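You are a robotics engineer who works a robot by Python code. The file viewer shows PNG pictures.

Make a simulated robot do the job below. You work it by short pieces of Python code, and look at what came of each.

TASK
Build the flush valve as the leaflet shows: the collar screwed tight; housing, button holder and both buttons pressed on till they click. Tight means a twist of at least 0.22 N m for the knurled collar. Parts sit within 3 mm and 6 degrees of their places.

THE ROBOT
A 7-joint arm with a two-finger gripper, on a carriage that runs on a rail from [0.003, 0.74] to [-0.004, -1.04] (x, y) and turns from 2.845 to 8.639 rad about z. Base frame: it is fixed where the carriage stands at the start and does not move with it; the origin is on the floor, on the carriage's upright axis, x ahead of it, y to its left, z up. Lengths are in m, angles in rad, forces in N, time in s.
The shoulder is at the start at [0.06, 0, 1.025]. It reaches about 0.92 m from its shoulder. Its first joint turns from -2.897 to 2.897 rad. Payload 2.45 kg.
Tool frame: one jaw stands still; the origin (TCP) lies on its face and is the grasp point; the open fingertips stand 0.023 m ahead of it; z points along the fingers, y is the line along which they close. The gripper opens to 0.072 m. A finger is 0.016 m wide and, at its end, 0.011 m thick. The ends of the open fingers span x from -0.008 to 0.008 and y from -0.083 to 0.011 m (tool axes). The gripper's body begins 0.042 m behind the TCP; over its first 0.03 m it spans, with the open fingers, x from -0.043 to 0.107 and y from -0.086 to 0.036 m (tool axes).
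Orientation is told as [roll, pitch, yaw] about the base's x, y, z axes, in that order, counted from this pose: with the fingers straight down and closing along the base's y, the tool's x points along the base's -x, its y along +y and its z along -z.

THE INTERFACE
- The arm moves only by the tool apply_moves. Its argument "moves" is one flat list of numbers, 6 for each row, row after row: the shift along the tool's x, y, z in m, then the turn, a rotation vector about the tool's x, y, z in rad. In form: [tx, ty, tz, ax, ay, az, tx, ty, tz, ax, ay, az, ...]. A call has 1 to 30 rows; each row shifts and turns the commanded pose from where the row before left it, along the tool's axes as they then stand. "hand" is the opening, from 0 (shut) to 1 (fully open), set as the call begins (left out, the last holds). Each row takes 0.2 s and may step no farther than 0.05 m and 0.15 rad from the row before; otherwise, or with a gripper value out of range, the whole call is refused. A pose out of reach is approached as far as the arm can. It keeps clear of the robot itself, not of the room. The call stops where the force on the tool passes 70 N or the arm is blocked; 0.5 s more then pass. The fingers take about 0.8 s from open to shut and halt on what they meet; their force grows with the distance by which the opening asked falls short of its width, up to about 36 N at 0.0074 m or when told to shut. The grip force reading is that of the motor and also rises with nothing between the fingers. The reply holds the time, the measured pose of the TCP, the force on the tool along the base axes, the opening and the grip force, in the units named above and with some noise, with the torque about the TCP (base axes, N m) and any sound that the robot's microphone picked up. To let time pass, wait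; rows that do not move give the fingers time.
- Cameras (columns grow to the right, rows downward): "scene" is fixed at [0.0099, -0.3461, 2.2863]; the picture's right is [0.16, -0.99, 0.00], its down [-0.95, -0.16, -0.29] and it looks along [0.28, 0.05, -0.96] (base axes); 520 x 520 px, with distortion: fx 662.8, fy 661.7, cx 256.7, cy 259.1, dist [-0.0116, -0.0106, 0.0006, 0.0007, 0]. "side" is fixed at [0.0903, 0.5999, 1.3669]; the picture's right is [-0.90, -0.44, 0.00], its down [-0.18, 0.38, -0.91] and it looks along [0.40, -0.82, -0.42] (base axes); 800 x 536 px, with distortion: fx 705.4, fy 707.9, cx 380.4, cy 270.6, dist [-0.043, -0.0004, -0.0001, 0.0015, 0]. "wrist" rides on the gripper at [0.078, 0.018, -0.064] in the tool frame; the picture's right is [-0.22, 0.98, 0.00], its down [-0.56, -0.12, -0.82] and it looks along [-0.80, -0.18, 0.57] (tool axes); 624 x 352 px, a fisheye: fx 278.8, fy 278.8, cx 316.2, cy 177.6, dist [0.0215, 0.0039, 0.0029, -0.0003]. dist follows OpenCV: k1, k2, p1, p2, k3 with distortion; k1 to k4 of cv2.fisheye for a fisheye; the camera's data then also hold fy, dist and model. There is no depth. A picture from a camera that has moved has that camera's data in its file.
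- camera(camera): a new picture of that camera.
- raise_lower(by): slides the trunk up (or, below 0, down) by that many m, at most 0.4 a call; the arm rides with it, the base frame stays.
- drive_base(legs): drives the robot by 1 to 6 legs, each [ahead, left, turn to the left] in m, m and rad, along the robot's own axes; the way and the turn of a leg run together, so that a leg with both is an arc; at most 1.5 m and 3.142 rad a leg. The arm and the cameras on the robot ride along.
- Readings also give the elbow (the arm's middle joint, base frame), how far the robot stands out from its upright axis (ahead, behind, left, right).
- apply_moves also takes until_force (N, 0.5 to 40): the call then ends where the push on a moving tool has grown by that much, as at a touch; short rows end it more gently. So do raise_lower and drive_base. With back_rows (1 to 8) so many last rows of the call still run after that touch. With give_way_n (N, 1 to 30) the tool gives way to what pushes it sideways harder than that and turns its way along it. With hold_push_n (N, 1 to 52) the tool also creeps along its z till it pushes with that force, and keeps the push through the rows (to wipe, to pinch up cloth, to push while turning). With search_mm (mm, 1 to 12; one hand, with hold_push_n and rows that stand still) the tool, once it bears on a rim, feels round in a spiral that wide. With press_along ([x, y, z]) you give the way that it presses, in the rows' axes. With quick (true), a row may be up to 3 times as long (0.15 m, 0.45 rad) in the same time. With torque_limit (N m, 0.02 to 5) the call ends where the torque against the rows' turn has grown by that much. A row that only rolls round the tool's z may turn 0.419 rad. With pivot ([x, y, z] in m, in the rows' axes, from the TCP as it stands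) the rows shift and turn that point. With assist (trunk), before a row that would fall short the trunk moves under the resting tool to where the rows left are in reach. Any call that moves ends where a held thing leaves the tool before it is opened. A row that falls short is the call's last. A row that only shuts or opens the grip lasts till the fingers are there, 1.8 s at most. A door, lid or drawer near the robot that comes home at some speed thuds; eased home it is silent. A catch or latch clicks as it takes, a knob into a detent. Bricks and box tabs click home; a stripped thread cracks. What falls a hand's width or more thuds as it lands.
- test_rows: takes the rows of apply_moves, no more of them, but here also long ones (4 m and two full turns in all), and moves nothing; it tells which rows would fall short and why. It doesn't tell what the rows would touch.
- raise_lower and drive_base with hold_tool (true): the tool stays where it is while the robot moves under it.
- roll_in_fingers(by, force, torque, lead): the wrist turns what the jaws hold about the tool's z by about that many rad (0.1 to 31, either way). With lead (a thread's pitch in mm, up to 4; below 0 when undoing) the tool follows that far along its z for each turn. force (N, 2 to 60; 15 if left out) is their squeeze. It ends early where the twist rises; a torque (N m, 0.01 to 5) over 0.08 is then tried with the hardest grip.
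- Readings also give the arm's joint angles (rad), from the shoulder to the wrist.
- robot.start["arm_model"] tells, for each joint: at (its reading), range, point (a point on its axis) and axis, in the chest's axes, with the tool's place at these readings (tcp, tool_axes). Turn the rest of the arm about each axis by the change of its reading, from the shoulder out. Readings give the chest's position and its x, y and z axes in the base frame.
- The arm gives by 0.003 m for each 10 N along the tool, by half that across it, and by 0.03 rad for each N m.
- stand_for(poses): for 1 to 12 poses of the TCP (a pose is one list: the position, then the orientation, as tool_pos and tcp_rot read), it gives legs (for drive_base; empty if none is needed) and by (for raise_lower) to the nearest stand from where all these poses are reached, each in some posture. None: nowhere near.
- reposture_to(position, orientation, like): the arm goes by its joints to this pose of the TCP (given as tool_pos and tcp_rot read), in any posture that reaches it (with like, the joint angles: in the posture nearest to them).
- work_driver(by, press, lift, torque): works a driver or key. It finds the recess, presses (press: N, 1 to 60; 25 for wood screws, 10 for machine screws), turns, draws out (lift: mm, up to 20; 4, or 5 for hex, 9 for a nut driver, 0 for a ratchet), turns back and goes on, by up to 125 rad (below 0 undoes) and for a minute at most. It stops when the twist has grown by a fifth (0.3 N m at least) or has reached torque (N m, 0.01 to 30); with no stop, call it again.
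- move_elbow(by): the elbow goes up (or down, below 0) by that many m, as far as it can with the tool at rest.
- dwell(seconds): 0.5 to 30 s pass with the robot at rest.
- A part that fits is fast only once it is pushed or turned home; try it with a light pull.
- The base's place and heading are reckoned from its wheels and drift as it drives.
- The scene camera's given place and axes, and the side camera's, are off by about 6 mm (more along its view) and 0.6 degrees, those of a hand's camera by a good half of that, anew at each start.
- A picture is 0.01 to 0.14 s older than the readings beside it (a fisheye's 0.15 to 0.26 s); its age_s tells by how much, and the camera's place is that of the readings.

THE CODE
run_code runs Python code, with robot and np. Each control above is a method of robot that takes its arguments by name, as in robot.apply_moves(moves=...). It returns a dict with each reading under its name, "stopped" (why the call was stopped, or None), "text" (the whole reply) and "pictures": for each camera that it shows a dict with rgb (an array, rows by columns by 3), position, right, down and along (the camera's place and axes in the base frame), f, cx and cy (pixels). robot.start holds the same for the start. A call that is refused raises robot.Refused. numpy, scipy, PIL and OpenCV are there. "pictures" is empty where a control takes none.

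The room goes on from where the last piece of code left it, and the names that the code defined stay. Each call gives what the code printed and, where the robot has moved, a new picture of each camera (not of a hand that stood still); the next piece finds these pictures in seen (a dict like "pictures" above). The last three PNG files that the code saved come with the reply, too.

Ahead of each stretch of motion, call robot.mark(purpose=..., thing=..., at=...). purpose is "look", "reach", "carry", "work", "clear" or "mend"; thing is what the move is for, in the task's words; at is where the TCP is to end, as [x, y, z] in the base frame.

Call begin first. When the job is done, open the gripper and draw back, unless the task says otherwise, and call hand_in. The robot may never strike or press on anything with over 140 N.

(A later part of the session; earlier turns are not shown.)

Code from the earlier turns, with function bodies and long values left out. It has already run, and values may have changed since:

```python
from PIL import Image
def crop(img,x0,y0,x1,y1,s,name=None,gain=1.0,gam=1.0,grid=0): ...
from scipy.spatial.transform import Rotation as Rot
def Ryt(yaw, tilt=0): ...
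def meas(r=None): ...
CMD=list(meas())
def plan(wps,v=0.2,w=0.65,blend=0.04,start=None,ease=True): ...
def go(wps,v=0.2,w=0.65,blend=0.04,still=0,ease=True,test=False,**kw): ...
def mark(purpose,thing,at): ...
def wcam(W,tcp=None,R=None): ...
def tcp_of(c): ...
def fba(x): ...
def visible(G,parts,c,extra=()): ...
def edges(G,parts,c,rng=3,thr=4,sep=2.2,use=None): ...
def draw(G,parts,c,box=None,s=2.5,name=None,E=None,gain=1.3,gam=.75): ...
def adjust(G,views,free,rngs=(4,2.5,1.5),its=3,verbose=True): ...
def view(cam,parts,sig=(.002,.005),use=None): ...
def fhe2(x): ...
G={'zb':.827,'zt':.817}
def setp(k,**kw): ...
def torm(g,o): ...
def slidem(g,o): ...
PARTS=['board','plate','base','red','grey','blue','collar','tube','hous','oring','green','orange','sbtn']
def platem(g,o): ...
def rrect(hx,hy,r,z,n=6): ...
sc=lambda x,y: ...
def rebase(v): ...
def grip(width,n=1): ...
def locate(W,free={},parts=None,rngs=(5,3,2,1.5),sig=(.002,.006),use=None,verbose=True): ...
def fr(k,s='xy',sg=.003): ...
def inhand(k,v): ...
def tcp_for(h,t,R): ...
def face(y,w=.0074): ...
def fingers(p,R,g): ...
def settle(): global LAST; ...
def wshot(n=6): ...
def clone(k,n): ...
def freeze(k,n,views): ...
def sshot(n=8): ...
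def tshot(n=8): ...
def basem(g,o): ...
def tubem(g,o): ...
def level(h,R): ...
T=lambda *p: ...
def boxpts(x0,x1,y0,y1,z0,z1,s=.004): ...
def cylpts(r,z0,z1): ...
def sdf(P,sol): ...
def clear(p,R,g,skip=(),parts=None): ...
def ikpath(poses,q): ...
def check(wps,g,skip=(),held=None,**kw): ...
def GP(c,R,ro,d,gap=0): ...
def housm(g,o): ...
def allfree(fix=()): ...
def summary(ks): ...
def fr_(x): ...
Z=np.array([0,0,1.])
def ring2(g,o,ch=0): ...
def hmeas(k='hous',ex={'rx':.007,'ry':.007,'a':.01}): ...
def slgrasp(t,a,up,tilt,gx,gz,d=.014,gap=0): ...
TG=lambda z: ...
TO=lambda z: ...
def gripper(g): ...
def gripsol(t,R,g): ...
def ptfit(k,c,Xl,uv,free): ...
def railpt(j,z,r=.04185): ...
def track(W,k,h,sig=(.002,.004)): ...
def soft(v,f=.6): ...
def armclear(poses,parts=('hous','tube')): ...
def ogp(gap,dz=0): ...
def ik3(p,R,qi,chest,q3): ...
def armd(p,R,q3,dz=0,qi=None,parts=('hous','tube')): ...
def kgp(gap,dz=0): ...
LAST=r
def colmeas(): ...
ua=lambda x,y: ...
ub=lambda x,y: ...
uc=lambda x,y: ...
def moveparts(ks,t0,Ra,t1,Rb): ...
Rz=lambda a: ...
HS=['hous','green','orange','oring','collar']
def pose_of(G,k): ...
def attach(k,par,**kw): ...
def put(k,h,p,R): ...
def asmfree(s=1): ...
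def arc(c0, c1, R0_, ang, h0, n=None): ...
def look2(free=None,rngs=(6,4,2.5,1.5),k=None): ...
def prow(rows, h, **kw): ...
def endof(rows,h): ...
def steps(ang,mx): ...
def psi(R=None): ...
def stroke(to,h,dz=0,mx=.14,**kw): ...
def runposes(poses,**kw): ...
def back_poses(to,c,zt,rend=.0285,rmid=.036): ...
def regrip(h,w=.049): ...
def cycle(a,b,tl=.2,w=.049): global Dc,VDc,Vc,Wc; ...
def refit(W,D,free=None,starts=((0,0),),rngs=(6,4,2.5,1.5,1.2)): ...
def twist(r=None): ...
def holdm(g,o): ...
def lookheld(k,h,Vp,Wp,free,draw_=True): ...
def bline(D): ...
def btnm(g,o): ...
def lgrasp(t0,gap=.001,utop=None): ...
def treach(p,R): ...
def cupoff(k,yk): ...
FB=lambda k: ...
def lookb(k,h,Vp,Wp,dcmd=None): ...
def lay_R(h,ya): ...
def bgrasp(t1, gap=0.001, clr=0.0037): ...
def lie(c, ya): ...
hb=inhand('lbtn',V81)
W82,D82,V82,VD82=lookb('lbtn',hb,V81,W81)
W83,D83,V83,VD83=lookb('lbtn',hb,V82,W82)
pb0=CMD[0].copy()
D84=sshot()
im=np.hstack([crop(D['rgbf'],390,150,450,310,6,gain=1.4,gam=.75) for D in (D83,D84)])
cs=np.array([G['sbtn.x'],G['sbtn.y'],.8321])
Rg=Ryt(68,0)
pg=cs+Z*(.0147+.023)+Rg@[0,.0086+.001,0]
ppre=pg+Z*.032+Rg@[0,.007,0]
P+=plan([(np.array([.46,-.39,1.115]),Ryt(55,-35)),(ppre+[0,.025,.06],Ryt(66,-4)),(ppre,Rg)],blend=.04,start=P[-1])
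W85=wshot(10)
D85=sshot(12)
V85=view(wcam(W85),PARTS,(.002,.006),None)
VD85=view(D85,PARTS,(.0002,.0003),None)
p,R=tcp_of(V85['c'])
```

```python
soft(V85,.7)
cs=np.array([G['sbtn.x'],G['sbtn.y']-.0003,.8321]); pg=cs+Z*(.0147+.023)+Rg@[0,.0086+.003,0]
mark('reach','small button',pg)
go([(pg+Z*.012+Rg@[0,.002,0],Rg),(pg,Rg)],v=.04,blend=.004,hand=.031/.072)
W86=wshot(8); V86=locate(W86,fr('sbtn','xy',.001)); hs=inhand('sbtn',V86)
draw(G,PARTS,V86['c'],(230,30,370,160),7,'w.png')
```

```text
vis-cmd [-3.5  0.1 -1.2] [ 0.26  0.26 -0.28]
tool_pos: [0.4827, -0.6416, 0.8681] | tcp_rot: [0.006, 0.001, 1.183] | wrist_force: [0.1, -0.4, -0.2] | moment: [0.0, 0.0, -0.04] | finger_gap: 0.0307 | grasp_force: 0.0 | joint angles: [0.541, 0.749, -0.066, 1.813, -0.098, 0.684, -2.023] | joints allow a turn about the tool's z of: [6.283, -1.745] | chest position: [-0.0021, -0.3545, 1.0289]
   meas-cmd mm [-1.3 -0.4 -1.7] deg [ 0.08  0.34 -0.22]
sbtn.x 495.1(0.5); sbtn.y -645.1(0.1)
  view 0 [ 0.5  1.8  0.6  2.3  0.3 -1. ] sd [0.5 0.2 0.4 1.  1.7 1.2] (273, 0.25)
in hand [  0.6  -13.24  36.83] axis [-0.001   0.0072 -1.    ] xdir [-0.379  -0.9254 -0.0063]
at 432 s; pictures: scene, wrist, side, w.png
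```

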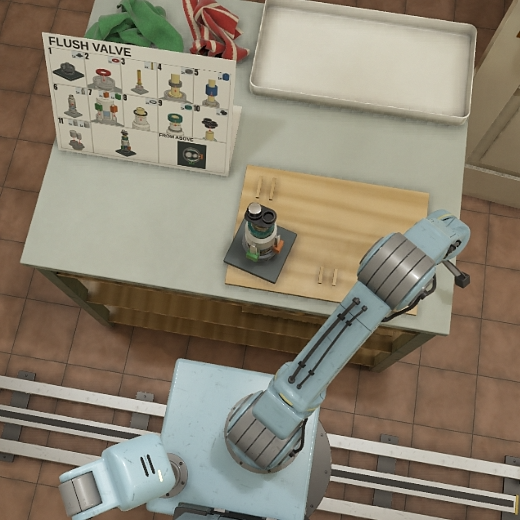

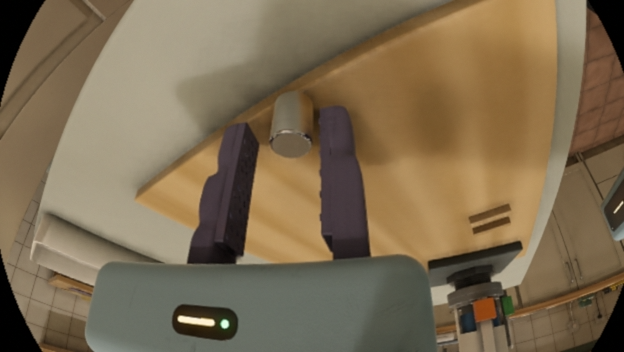

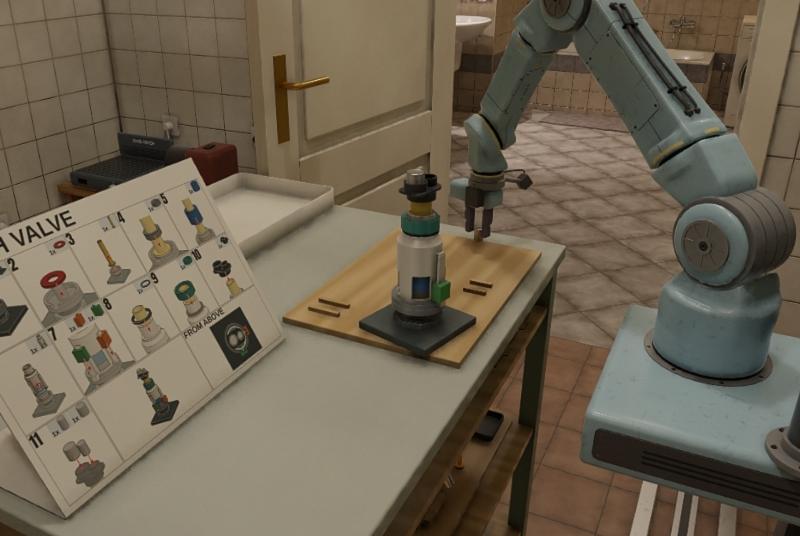

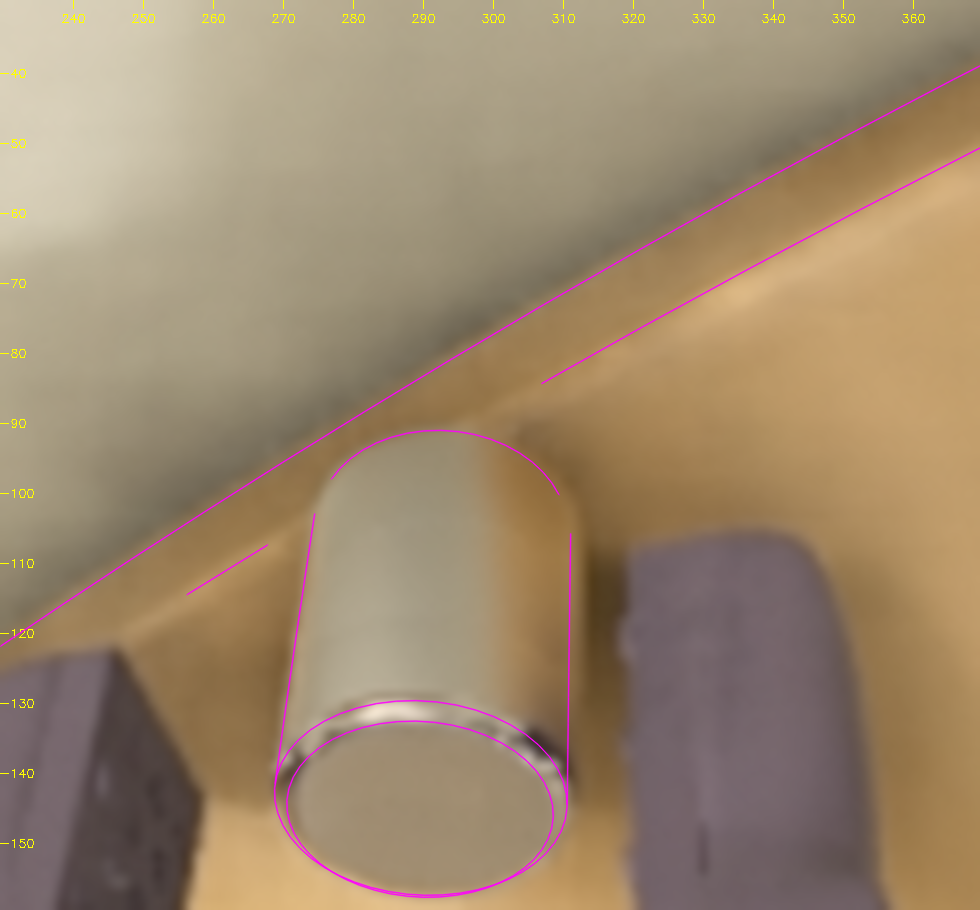

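```python
p=CMD[0]+CMD[1]@[.0005,-.0028,-.0008]
mark('reach','small button',p)
go([(p,None)],v=.01,blend=.0003,hand=.025/.072)
runposes([(CMD[0],CMD[1])]*3,hand=.010/.072)
G['sbtn.ro']=.009
hs=(np.array([0,-.0082,.0376]),Rot.align_vectors([[0,0,-1.]],[hs[1][:,2]])[0].as_matrix()@hs[1])
th,Qh=pose_of(G,'holder'); cupS=th+Qh@[0,G['holder.ys'],G['holder.h2']]
Rp=Ryt(75,0); pp=tcp_for(hs,cupS+Z*.010,Rp)
wps=[(CMD[0]+Z*.05,None),(pp+[.005,-.07,.02],Rp),(pp+[0,-.004,.01],Rp),(pp,Rp)]
P=plan(wps,blend=.03); print([clear(p,R,.017,skip=('sbtn',))[0][0] for p,R in P]); print([(p+R@hs[0]).round(3).tolist() for p,R in P][-6:])
if LAST['grasp_force']>20 and .015<LAST['finger_gap']<.019:
    mark('carry','small button',pp)
    runposes(P)
    W87=wshot(10); D87=sshot()
    put('sbtn',hs,*meas()); oth=[p for p in PARTS if p!='sbtn']
    V87=view(wcam(W87),PARTS,(.002,.006),oth); VD87=view(D87,PARTS,(.0002,.0003),oth)
    adjust(G,[V87,VD87],{**fr('holder','xya',.001),**fr('hous','uv'),**fr('tube','uv')},rngs=(8,5,3,2,1.5))
    put('sbtn',hs,*tcp_of(V87['c']))
    V87=view(V87['c'],PARTS,(.001,.004),None); VD87=view(D87,PARTS,(.0002,.0003),None)
    adjust(G,[V87,VD87],FB('sbtn'),rngs=(3,2,1.5,1.2))
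    hs=inhand('sbtn',V87); off,cup=cupoff('sbtn','ys')
    draw(G,PARTS,V87['c'],(210,0,390,180),5,'w.png')
    draw(G,PARTS,VD87['c'],(385,130,460,220),10,'d.png')
```

```text
tool_pos: [0.4847, -0.642, 0.8711] | tcp_rot: [0.0, 0.007, 1.183] | wrist_force: [-0.8, 0.3, 0.8] | moment: [0.04, 0.0, 0.01] | finger_gap: 0.0249 | grasp_force: 0.1 | joint angles: [0.534, 0.749, -0.072, 1.805, -0.103, 0.686, -2.016] | joints allow a turn about the tool's z of: [6.283, -1.745] | chest position: [-0.0021, -0.3546, 1.0289]
   meas-cmd mm [-1.7  0.7  0.5] deg [-0.37  0.15 -0.22]
tool_pos: [0.4847, -0.642, 0.871] | tcp_rot: [0.0, 0.007, 1.183] | wrist_force: [0.2, 0.2, -0.1] | mean force: [-0.07, 0.02, 0.04] | moment: [0.01, -0.03, 0.01] | finger_gap: 0.0161 | grasp_force: 27.0 | joint angles: [0.536, 0.749, -0.072, 1.805, -0.103, 0.686, -2.016] | joints allow a turn about the tool's z of: [6.283, -1.745] | chest position: [-0.0021, -0.3545, 1.0289]
   meas-cmd mm [-1.7  0.7  0.4] deg [-0.37  0.15 -0.22]
[24.8, 51.4, 80.0, 102.7, 125.3, 147.8, 152.6, 127.1, 105.7, 94.1, 75.9, 56.9, 39.2, 22.9, 15.1]
[[0.47, -0.42, 1.055], [0.467, -0.39, 1.078], [0.464, -0.358, 1.093], [0.461, -0.323, 1.092], [0.459, -0.298, 1.085], [0.459, -0.293, 1.078]]
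tool_pos: [0.4505, -0.2911, 1.1163] | tcp_rot: [0.001, 0.006, 1.31] | wrist_force: [0.4, 0.2, -0.7] | moment: [0.03, 0.01, 0.01] | finger_gap: 0.0161 | grasp_force: 26.4 | joint angles: [-0.075, 0.15, 0.103, 1.941, -0.367, 1.241, -1.471] | joints allow a turn about the tool's z of: [4.538, -1.571] | chest position: [-0.0022, -0.3545, 1.029]
   meas-cmd mm [-0.4 -0.2  0.3] deg [-0.32  0.14  0.06]
holder.x 462.4(0.3); holder.y -279.2(0.4); holder.a -242.8(8.7); hous.rx -3.8(2.5); hous.ry -4.8(2.0); tube.rx -3.7(18.4); tube.ry -6.3(8.8)
  view 0 [ 0.6  0.4 -1.7  6.4 -1.   1. ] sd [0.5 0.6 0.4 1.9 1.4 2.2] (235, 0.27)
  view 1 [ 0.  -0.   0.1 -0.2 -0.   0. ] sd [0.2 0.2 0.2 0.2 0.3 0.2] (438, 0.13)
holder.x 462.3(0.2); holder.y -279.4(0.2); holder.a -239.5(9.0); sbtn.x 458.8(0.2); sbtn.y -292.9(0.3); sbtn.z 1077.7(0.4); sbtn.rx -3.8(7.0); sbtn.ry -5.6(7.0)
  view 0 [-0.  -0.1 -0.3  0.8 -0.2 -0.1] sd [0.3 0.3 0.4 1.3 1.1 2. ] (278, 0.29)
  view 1 [ 0.  -0.   0.1 -0.2 -0.   0. ] sd [0.2 0.2 0.2 0.2 0.3 0.2] (457, 0.14)
in hand [ 0.27 -7.82 37.44] axis [-0.0035  0.008  -1.    ] xdir [-0.3792 -0.9253 -0.0061]
button-cup rim mm [-0.04  1.13  9.31] axis [-0.0056  0.0038  1.    ] cup [ 0.4588 -0.2941  1.0684]
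at 438 s; pictures: scene, wrist, side, w.png, d.png
```

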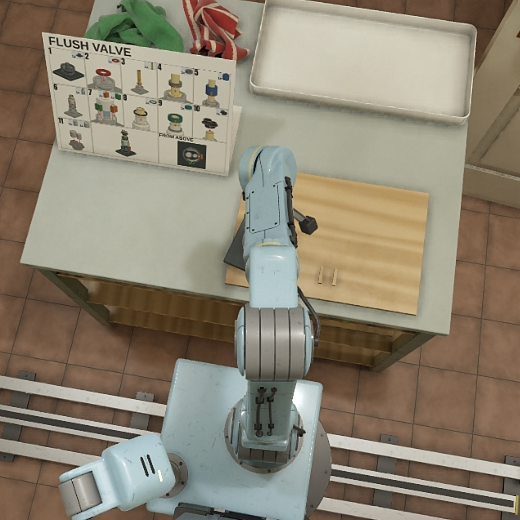

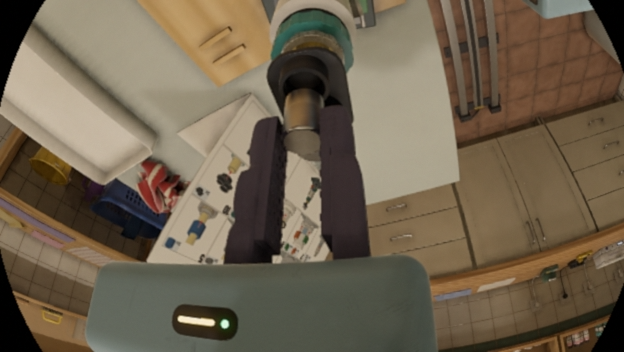

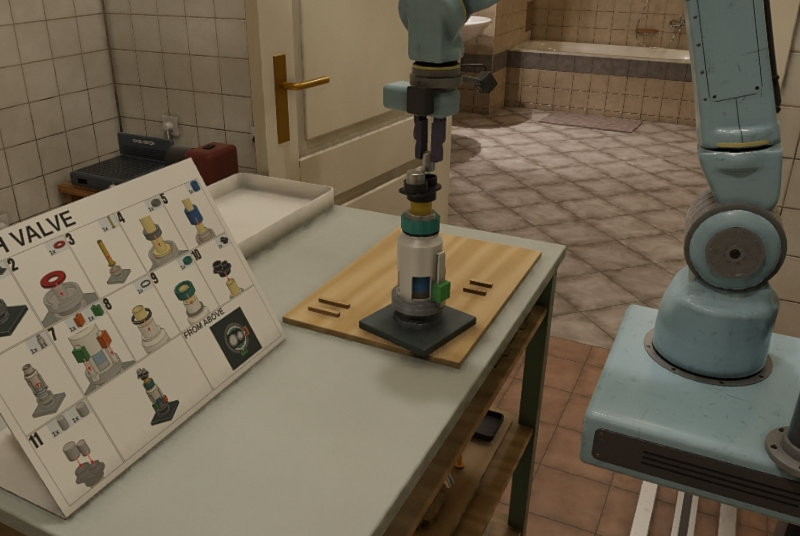

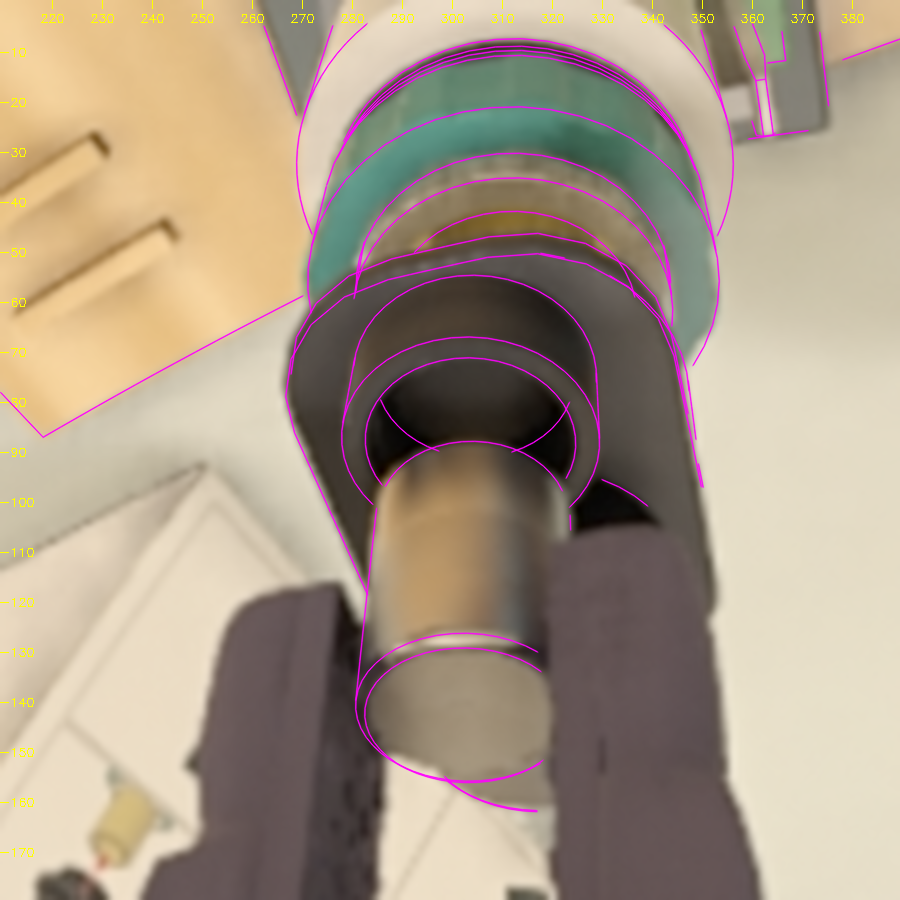

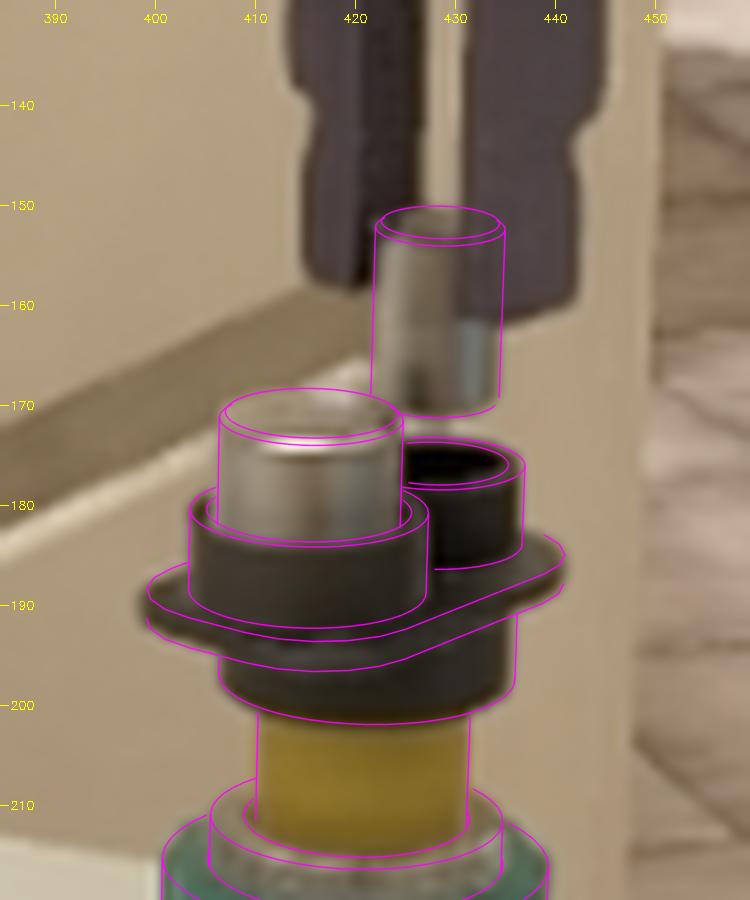

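```python
G['sbtn.ro']=.0087
p=CMD[0]+[0,-.0009,-.0072]
mark('carry','small button',p)
go([(p,None)],v=.01,blend=.0005)
W88,D88,V88,VD88=lookb('sbtn',hs,V87,W87); inhand('sbtn',V88); off,cup=cupoff('sbtn','ys')
draw(G,PARTS,V88['c'],(210,0,390,180),5,'w.png')
draw(G,PARTS,VD88['c'],(385,130,460,220),10,'d.png')
```

```text
tool_pos: [0.4504, -0.291, 1.1073] | tcp_rot: [0.001, 0.006, 1.31] | wrist_force: [-0.4, 0.2, -0.2] | moment: [0.01, 0.0, 0.01] | finger_gap: 0.0161 | grasp_force: 26.6 | joint angles: [-0.075, 0.155, 0.101, 1.958, -0.358, 1.211, -1.463] | joints allow a turn about the tool's z of: [4.538, -1.571] | chest position: [-0.0021, -0.3545, 1.029]
   meas-cmd mm [-0.5  0.8 -1.5] deg [-0.32  0.14  0.06]
[605, 599, 583, 567, 545]
holder.x 462.2(0.2); holder.y -279.4(0.2); holder.a -231.2(12.5); sbtn.x 458.8(0.3); sbtn.y -293.0(0.4); sbtn.z 1069.0(0.6); sbtn.rx -7.4(8.3); sbtn.ry -11.9(7.5)
  view 0 [-1.6 -0.7  1.3 -0.3 -0.1  0.3] sd [0.3 0.3 0.4 1.4 1.  2. ] (289, 0.21)
  view 1 [ 0.  -0.   0.1 -0.2 -0.   0. ] sd [0.2 0.2 0.2 0.2 0.3 0.2] (448, 0.16)

[0.41, 0.44, 0.11] [-0.02, -0.01, 0.0] 
in hand [ 0.01 -8.33 38.11] axis [-0.0051  0.0148 -0.9999] xdir [-0.379  -0.9253 -0.0118]
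button-cup rim mm [0.03 1.12 0.65] axis [-0.0119  0.0074  0.9999] cup [ 0.4588 -0.2941  1.0684]
at 440 s; pictures: scene, wrist, side, w.png, d.png
```

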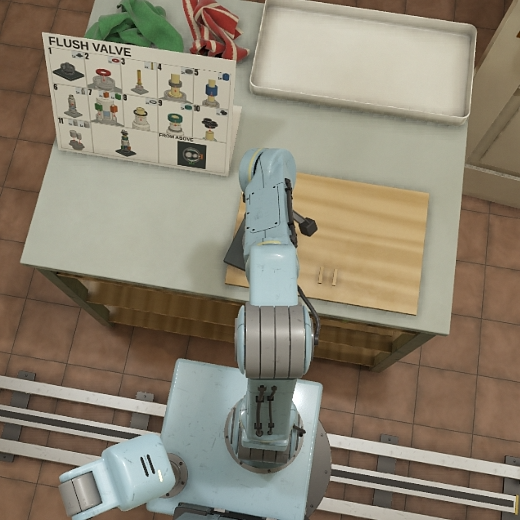

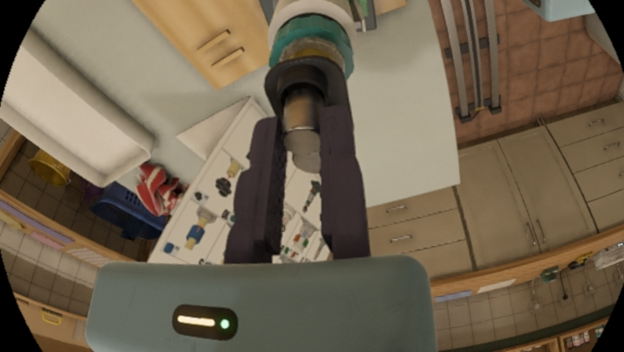

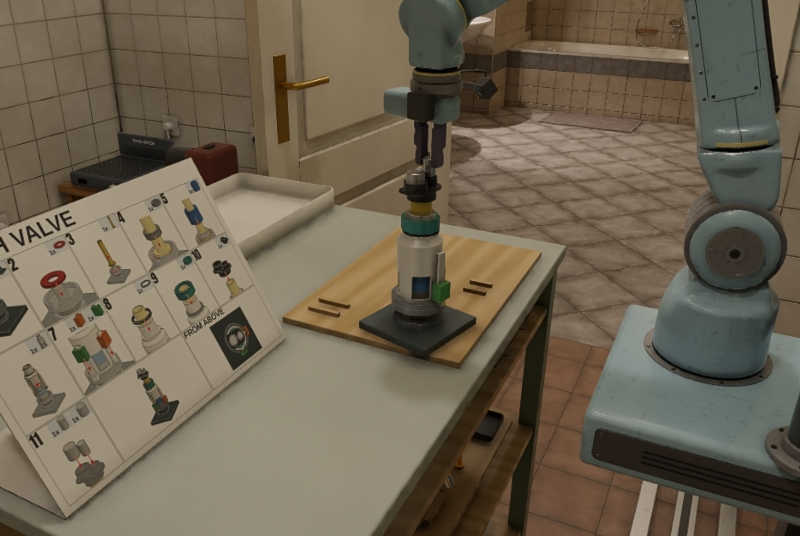

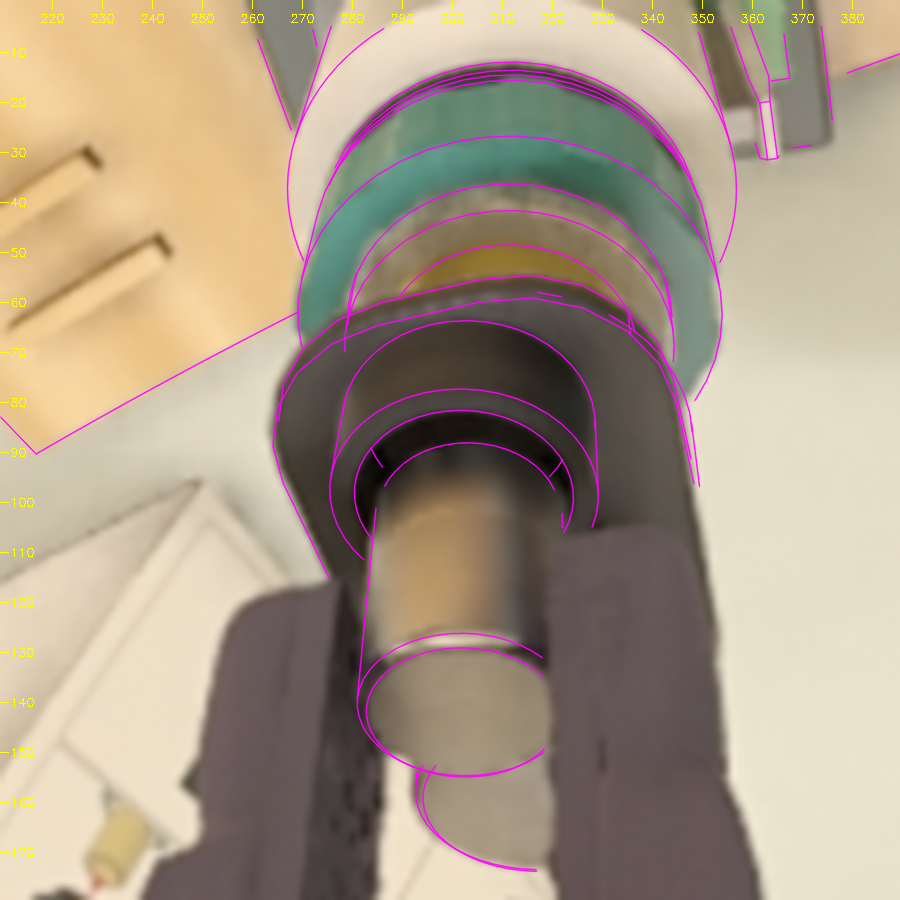

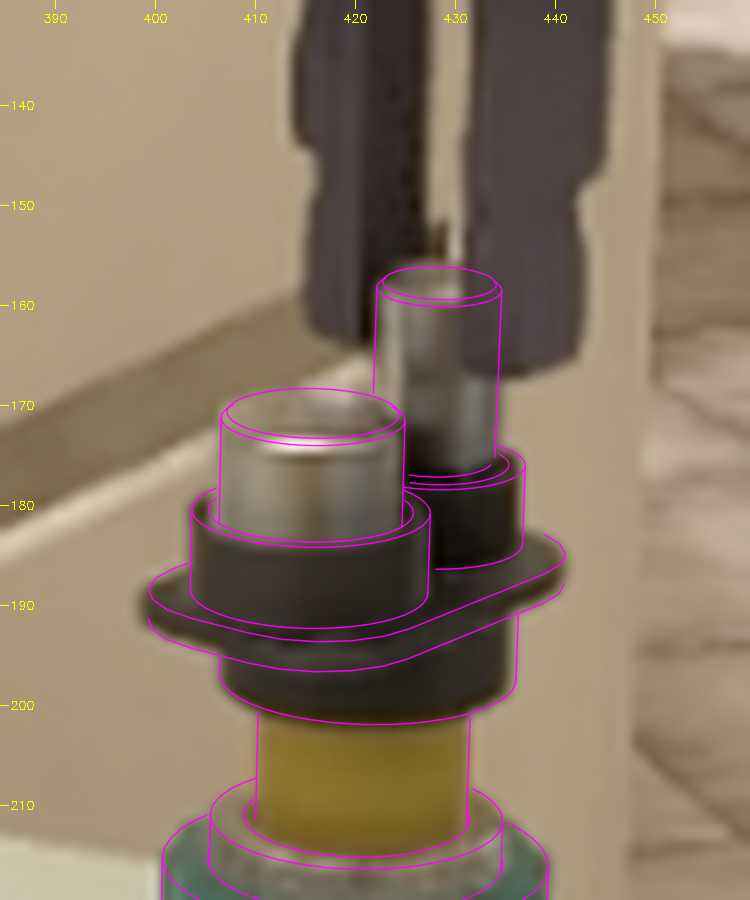

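```python
pA=CMD[0]+[.0001,-.0007,-.0002]
mark('work','small button',pA-Z*.0135)
r=go([(pA,None),(pA+[.0002,0,-.0185],None)],v=.006,blend=.0003,until_force=13)
W89,D89,V89,VD89=lookb('sbtn',hs,V88,W88); inhand('sbtn',V89); off,cup=cupoff('sbtn','ys'); print(clear(*tcp_of(V89['c']),.017,skip=('sbtn',)))
draw(G,PARTS,V89['c'],(210,10,400,210),5,'w.png')
draw(G,PARTS,VD89['c'],(385,140,460,230),10,'d.png')
```

```text
STOPPED stopped in row 19: the force on the tool changed by as much as was asked; the commanded pose now lies on the row's line, as far along as the tool got
tool_pos: [0.4504, -0.2922, 1.0947] | tcp_rot: [-0.008, 0.0, 1.312] | wrist_force: [0.0, -0.2, 0.7] | moment: [0.02, -0.02, 0.01] | finger_gap: 0.0161 | grasp_force: 27.0 | joint angles: [-0.073, 0.166, 0.101, 1.99, -0.337, 1.15, -1.443] | joints allow a turn about the tool's z of: [4.538, -1.571] | chest position: [-0.0021, -0.3545, 1.0289] | heard: snap | stopped in row 19: the force on the tool changed by as much as was asked; the commanded pose now lies on the row's line, as far along as the tool got
   meas-cmd mm [0. 0. 0.] deg [-0.12 -0.44  0.17]
[624, 623, 619, 604, 600]
holder.x 462.3(0.2); holder.y -279.4(0.2); holder.a -242.3(8.1); sbtn.x 459.2(0.5); sbtn.y -293.6(0.5); sbtn.z 1056.5(0.6); sbtn.rx -3.0(11.0); sbtn.ry -9.1(10.2)
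  view 0 [-0.2 -1.  -0.2  0.7 -1.  -0.7] sd [0.3 0.3 0.3 1.4 1.  2.1] (299, 0.26)
  view 1 [ 0.  -0.   0.1 -0.2 -0.   0. ] sd [0.2 0.2 0.2 0.2 0.3 0.2] (443, 0.09)

[0.77, 0.41, 0.16] [0.05, -0.12, -0.01] 
in hand [-0.02 -8.15 38.14] axis [-0.0025  0.0103 -0.9999] xdir [-0.3798 -0.925  -0.0086]
button-cup rim mm [  0.43   0.46 -11.86] axis [-0.0091  0.003   1.    ] cup [ 0.4587 -0.2941  1.0684]
[(3.2, 'holder', 'fix'), (9.3, 'lbtn', 'fix'), (18.4, 'tube', 'mov')]
at 445 s; pictures: scene, wrist, side, w.png, d.png
```

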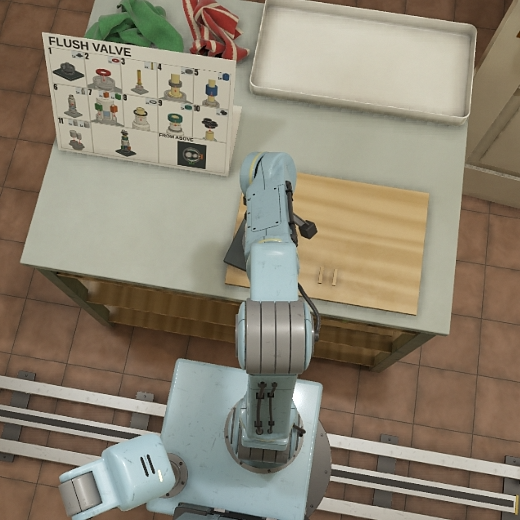

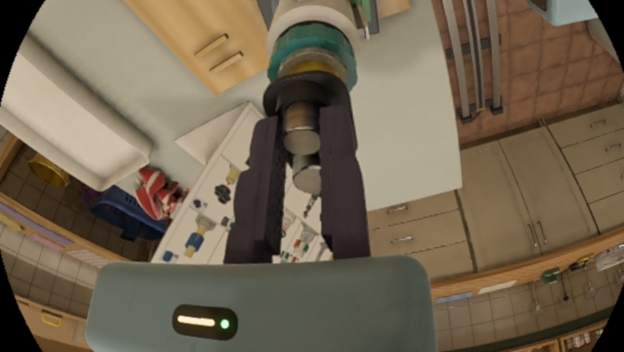

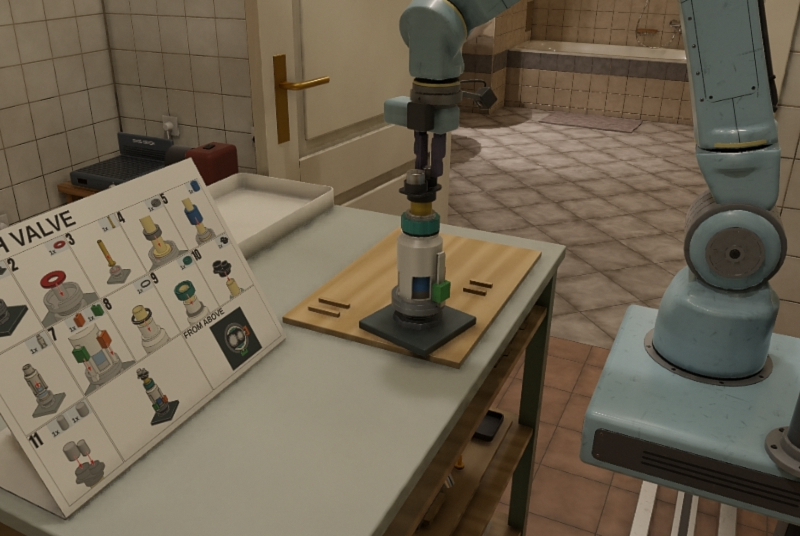

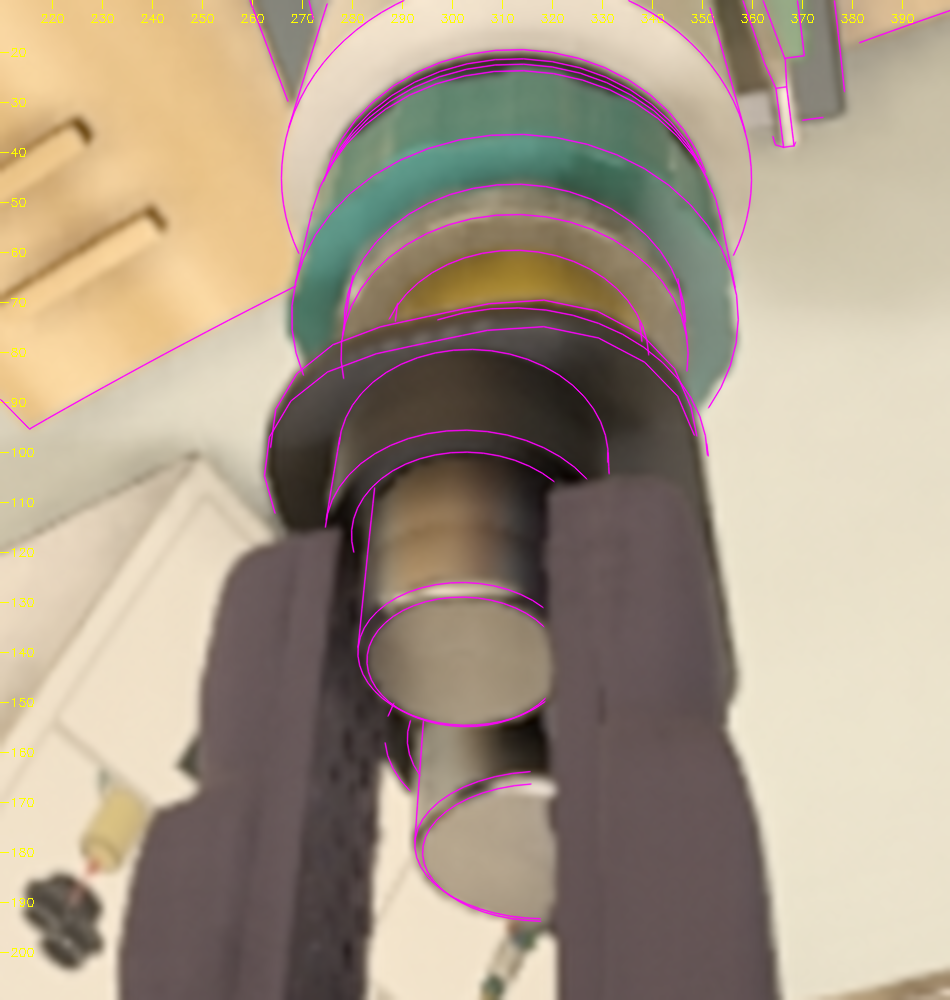

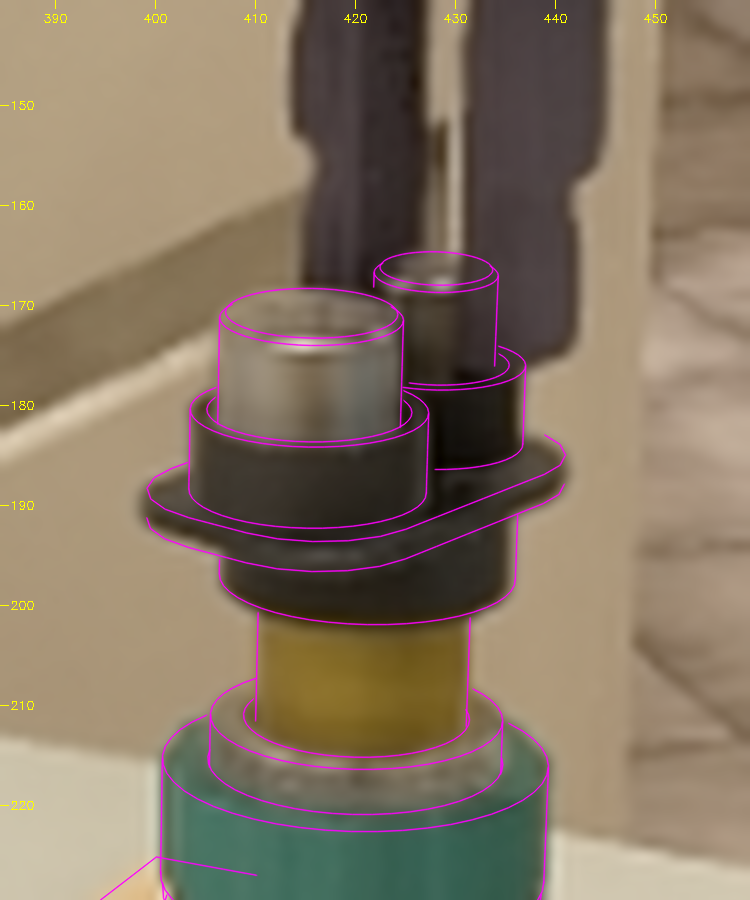

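```python
pb0=CMD[0].copy()
mark('work','small button',pb0+Z*.0025)
r=go([(pb0+Z*.0025,None)],v=.008,blend=.0003,still=2)
D90=sshot(); print(bline(D89),bline(D90))
mark('clear','small button',pb0)
r=go([(pb0+[.0003,0,-.0003],None)],v=.008,blend=.0003)
attach('sbtn','holder',y=G['holder.ys'],z=.016)
def cgrip(ya,t,gap=.001):
    R=Ryt(ya,t); c=np.array([G['base.x'],G['base.y'],.8827+.1128+.0015]); f=R[:,2]*[1,1,0]; f/=np.linalg.norm(f)
    return c+f*.002-R@[.008,-.0276-gap,.023],R
for ya in (55,65,75.4):
  for t in (-65,-72,-80):
    p,R=cgrip(ya,t); print(ya,t,p.round(3),clear(p,R,.066,skip=('collar','oring')),clear(p+Z*.013,R,.055,skip=HS)[:2],armd(p,R,.3,qi=np.array([.3,.4,.3,2.1,.8,1.3,-2.3])))
```

```text
tool_pos: [0.4507, -0.292, 1.0946] | tcp_rot: [0.001, 0.004, 1.31] | wrist_force: [-0.2, 1.3, -2.9] | mean force: [-0.19, 0.05, -1.96] | moment: [-0.01, 0.02, 0.01] | finger_gap: 0.0161 | grasp_force: 27.0 | joint angles: [-0.073, 0.169, 0.103, 1.981, -0.344, 1.169, -1.449] | joints allow a turn about the tool's z of: [4.538, -1.571] | chest position: [-0.002, -0.3545, 1.029]
   meas-cmd mm [ 0.3  0.2 -2.6] deg [-0.21  0.11  0.06]
291.2608053482587 290.3574107410741
tool_pos: [0.4526, -0.2928, 1.0952] | tcp_rot: [-0.001, 0.004, 1.31] | wrist_force: [0.6, -0.1, 1.2] | moment: [-0.02, 0.0, 0.0] | finger_gap: 0.0161 | grasp_force: 26.0 | joint angles: [-0.073, 0.171, 0.101, 1.983, -0.342, 1.162, -1.447] | joints allow a turn about the tool's z of: [4.538, -1.571] | chest position: [-0.0029, -0.3532, 1.0287]
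   meas-cmd mm [ 1.9 -0.6  0.8] deg [-0.24  0.    0.06]
55 -65 [ 0.431 -0.275  1.014] [(6.8, 'hous', 'fix'), (12.2, 'holder', 'motor'), (12.7, 'tube', 'fix')] [(10.7, 'holder', 'mov'), (12.2, 'tube', 'mov')] (0.119, 0.193, [0.5, 0.3, 0.4, 2.5, 1.5, 1.0, -3.0])
55 -72 [ 0.43  -0.277  1.012] [(6.8, 'hous', 'fix'), (12.8, 'tube', 'fix'), (17.4, 'holder', 'motor')] [(12.2, 'tube', 'mov'), (12.6, 'holder', 'mov')] (0.123, 0.354, [0.7, 0.4, 0.6, 2.5, 1.4, 1.0, -3.0])
55 -80 [ 0.429 -0.279  1.009] [(6.8, 'hous', 'fix'), (12.8, 'tube', 'fix'), (24.4, 'holder', 'motor')] [(12.2, 'tube', 'mov'), (14.6, 'holder', 'mov')] (0.136, 0.438, [1.2, 0.9, 1.2, 2.5, 1.4, 0.5, -3.0])
65 -65 [ 0.431 -0.281  1.014] [(6.9, 'hous', 'fix'), (11.3, 'holder', 'motor'), (12.7, 'tube', 'fix')] [(10.8, 'holder', 'mov'), (12.3, 'tube', 'mov')] (0.12, 0.105, [0.7, 0.4, 0.5, 2.5, 1.3, 1.0, -3.0])
65 -72 [ 0.43  -0.283  1.012] [(6.9, 'hous', 'fix'), (12.7, 'tube', 'fix'), (17.2, 'holder', 'motor')] [(12.3, 'tube', 'mov'), (12.7, 'holder', 'mov')] (0.126, 0.182, [1.0, 0.6, 0.8, 2.4, 1.3, 0.9, -3.0])
65 -80 [ 0.429 -0.285  1.009] [(6.9, 'hous', 'fix'), (12.7, 'tube', 'fix'), (23.8, 'holder', 'motor')] [(12.3, 'tube', 'mov'), (14.7, 'holder', 'mov')] (0.129, 0.177, [1.2, 1.0, 1.2, 2.5, 1.3, 0.6, -3.0])
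75.4 -65 [ 0.432 -0.287  1.014] [(6.9, 'hous', 'fix'), (9.8, 'holder', 'motor'), (12.7, 'tube', 'fix')] [(11.0, 'holder', 'mov'), (12.3, 'tube', 'mov')] (0.121, 0.037, [0.6, 0.4, 0.4, 2.4, 1.0, 1.2, -3.0])
75.4 -72 [ 0.431 -0.289  1.012] [(6.9, 'hous', 'fix'), (12.7, 'tube', 'fix'), (16.8, 'holder', 'motor')] [(12.3, 'tube', 'mov'), (12.8, 'holder', 'mov')] (0.127, 0.077, [0.9, 0.6, 0.7, 2.4, 1.0, 1.1, -3.0])
75.4 -80 [ 0.431 -0.291  1.009] [(6.9, 'hous', 'fix'), (12.7, 'tube', 'fix'), (23.9, 'holder', 'motor')] [(12.3, 'tube', 'mov'), (14.8, 'holder', 'mov')] (0.127, 0.081, [1.1, 0.8, 0.9, 2.4, 1.0, 1.0, -3.0])
at 447 s; pictures: scene, wrist, side
```

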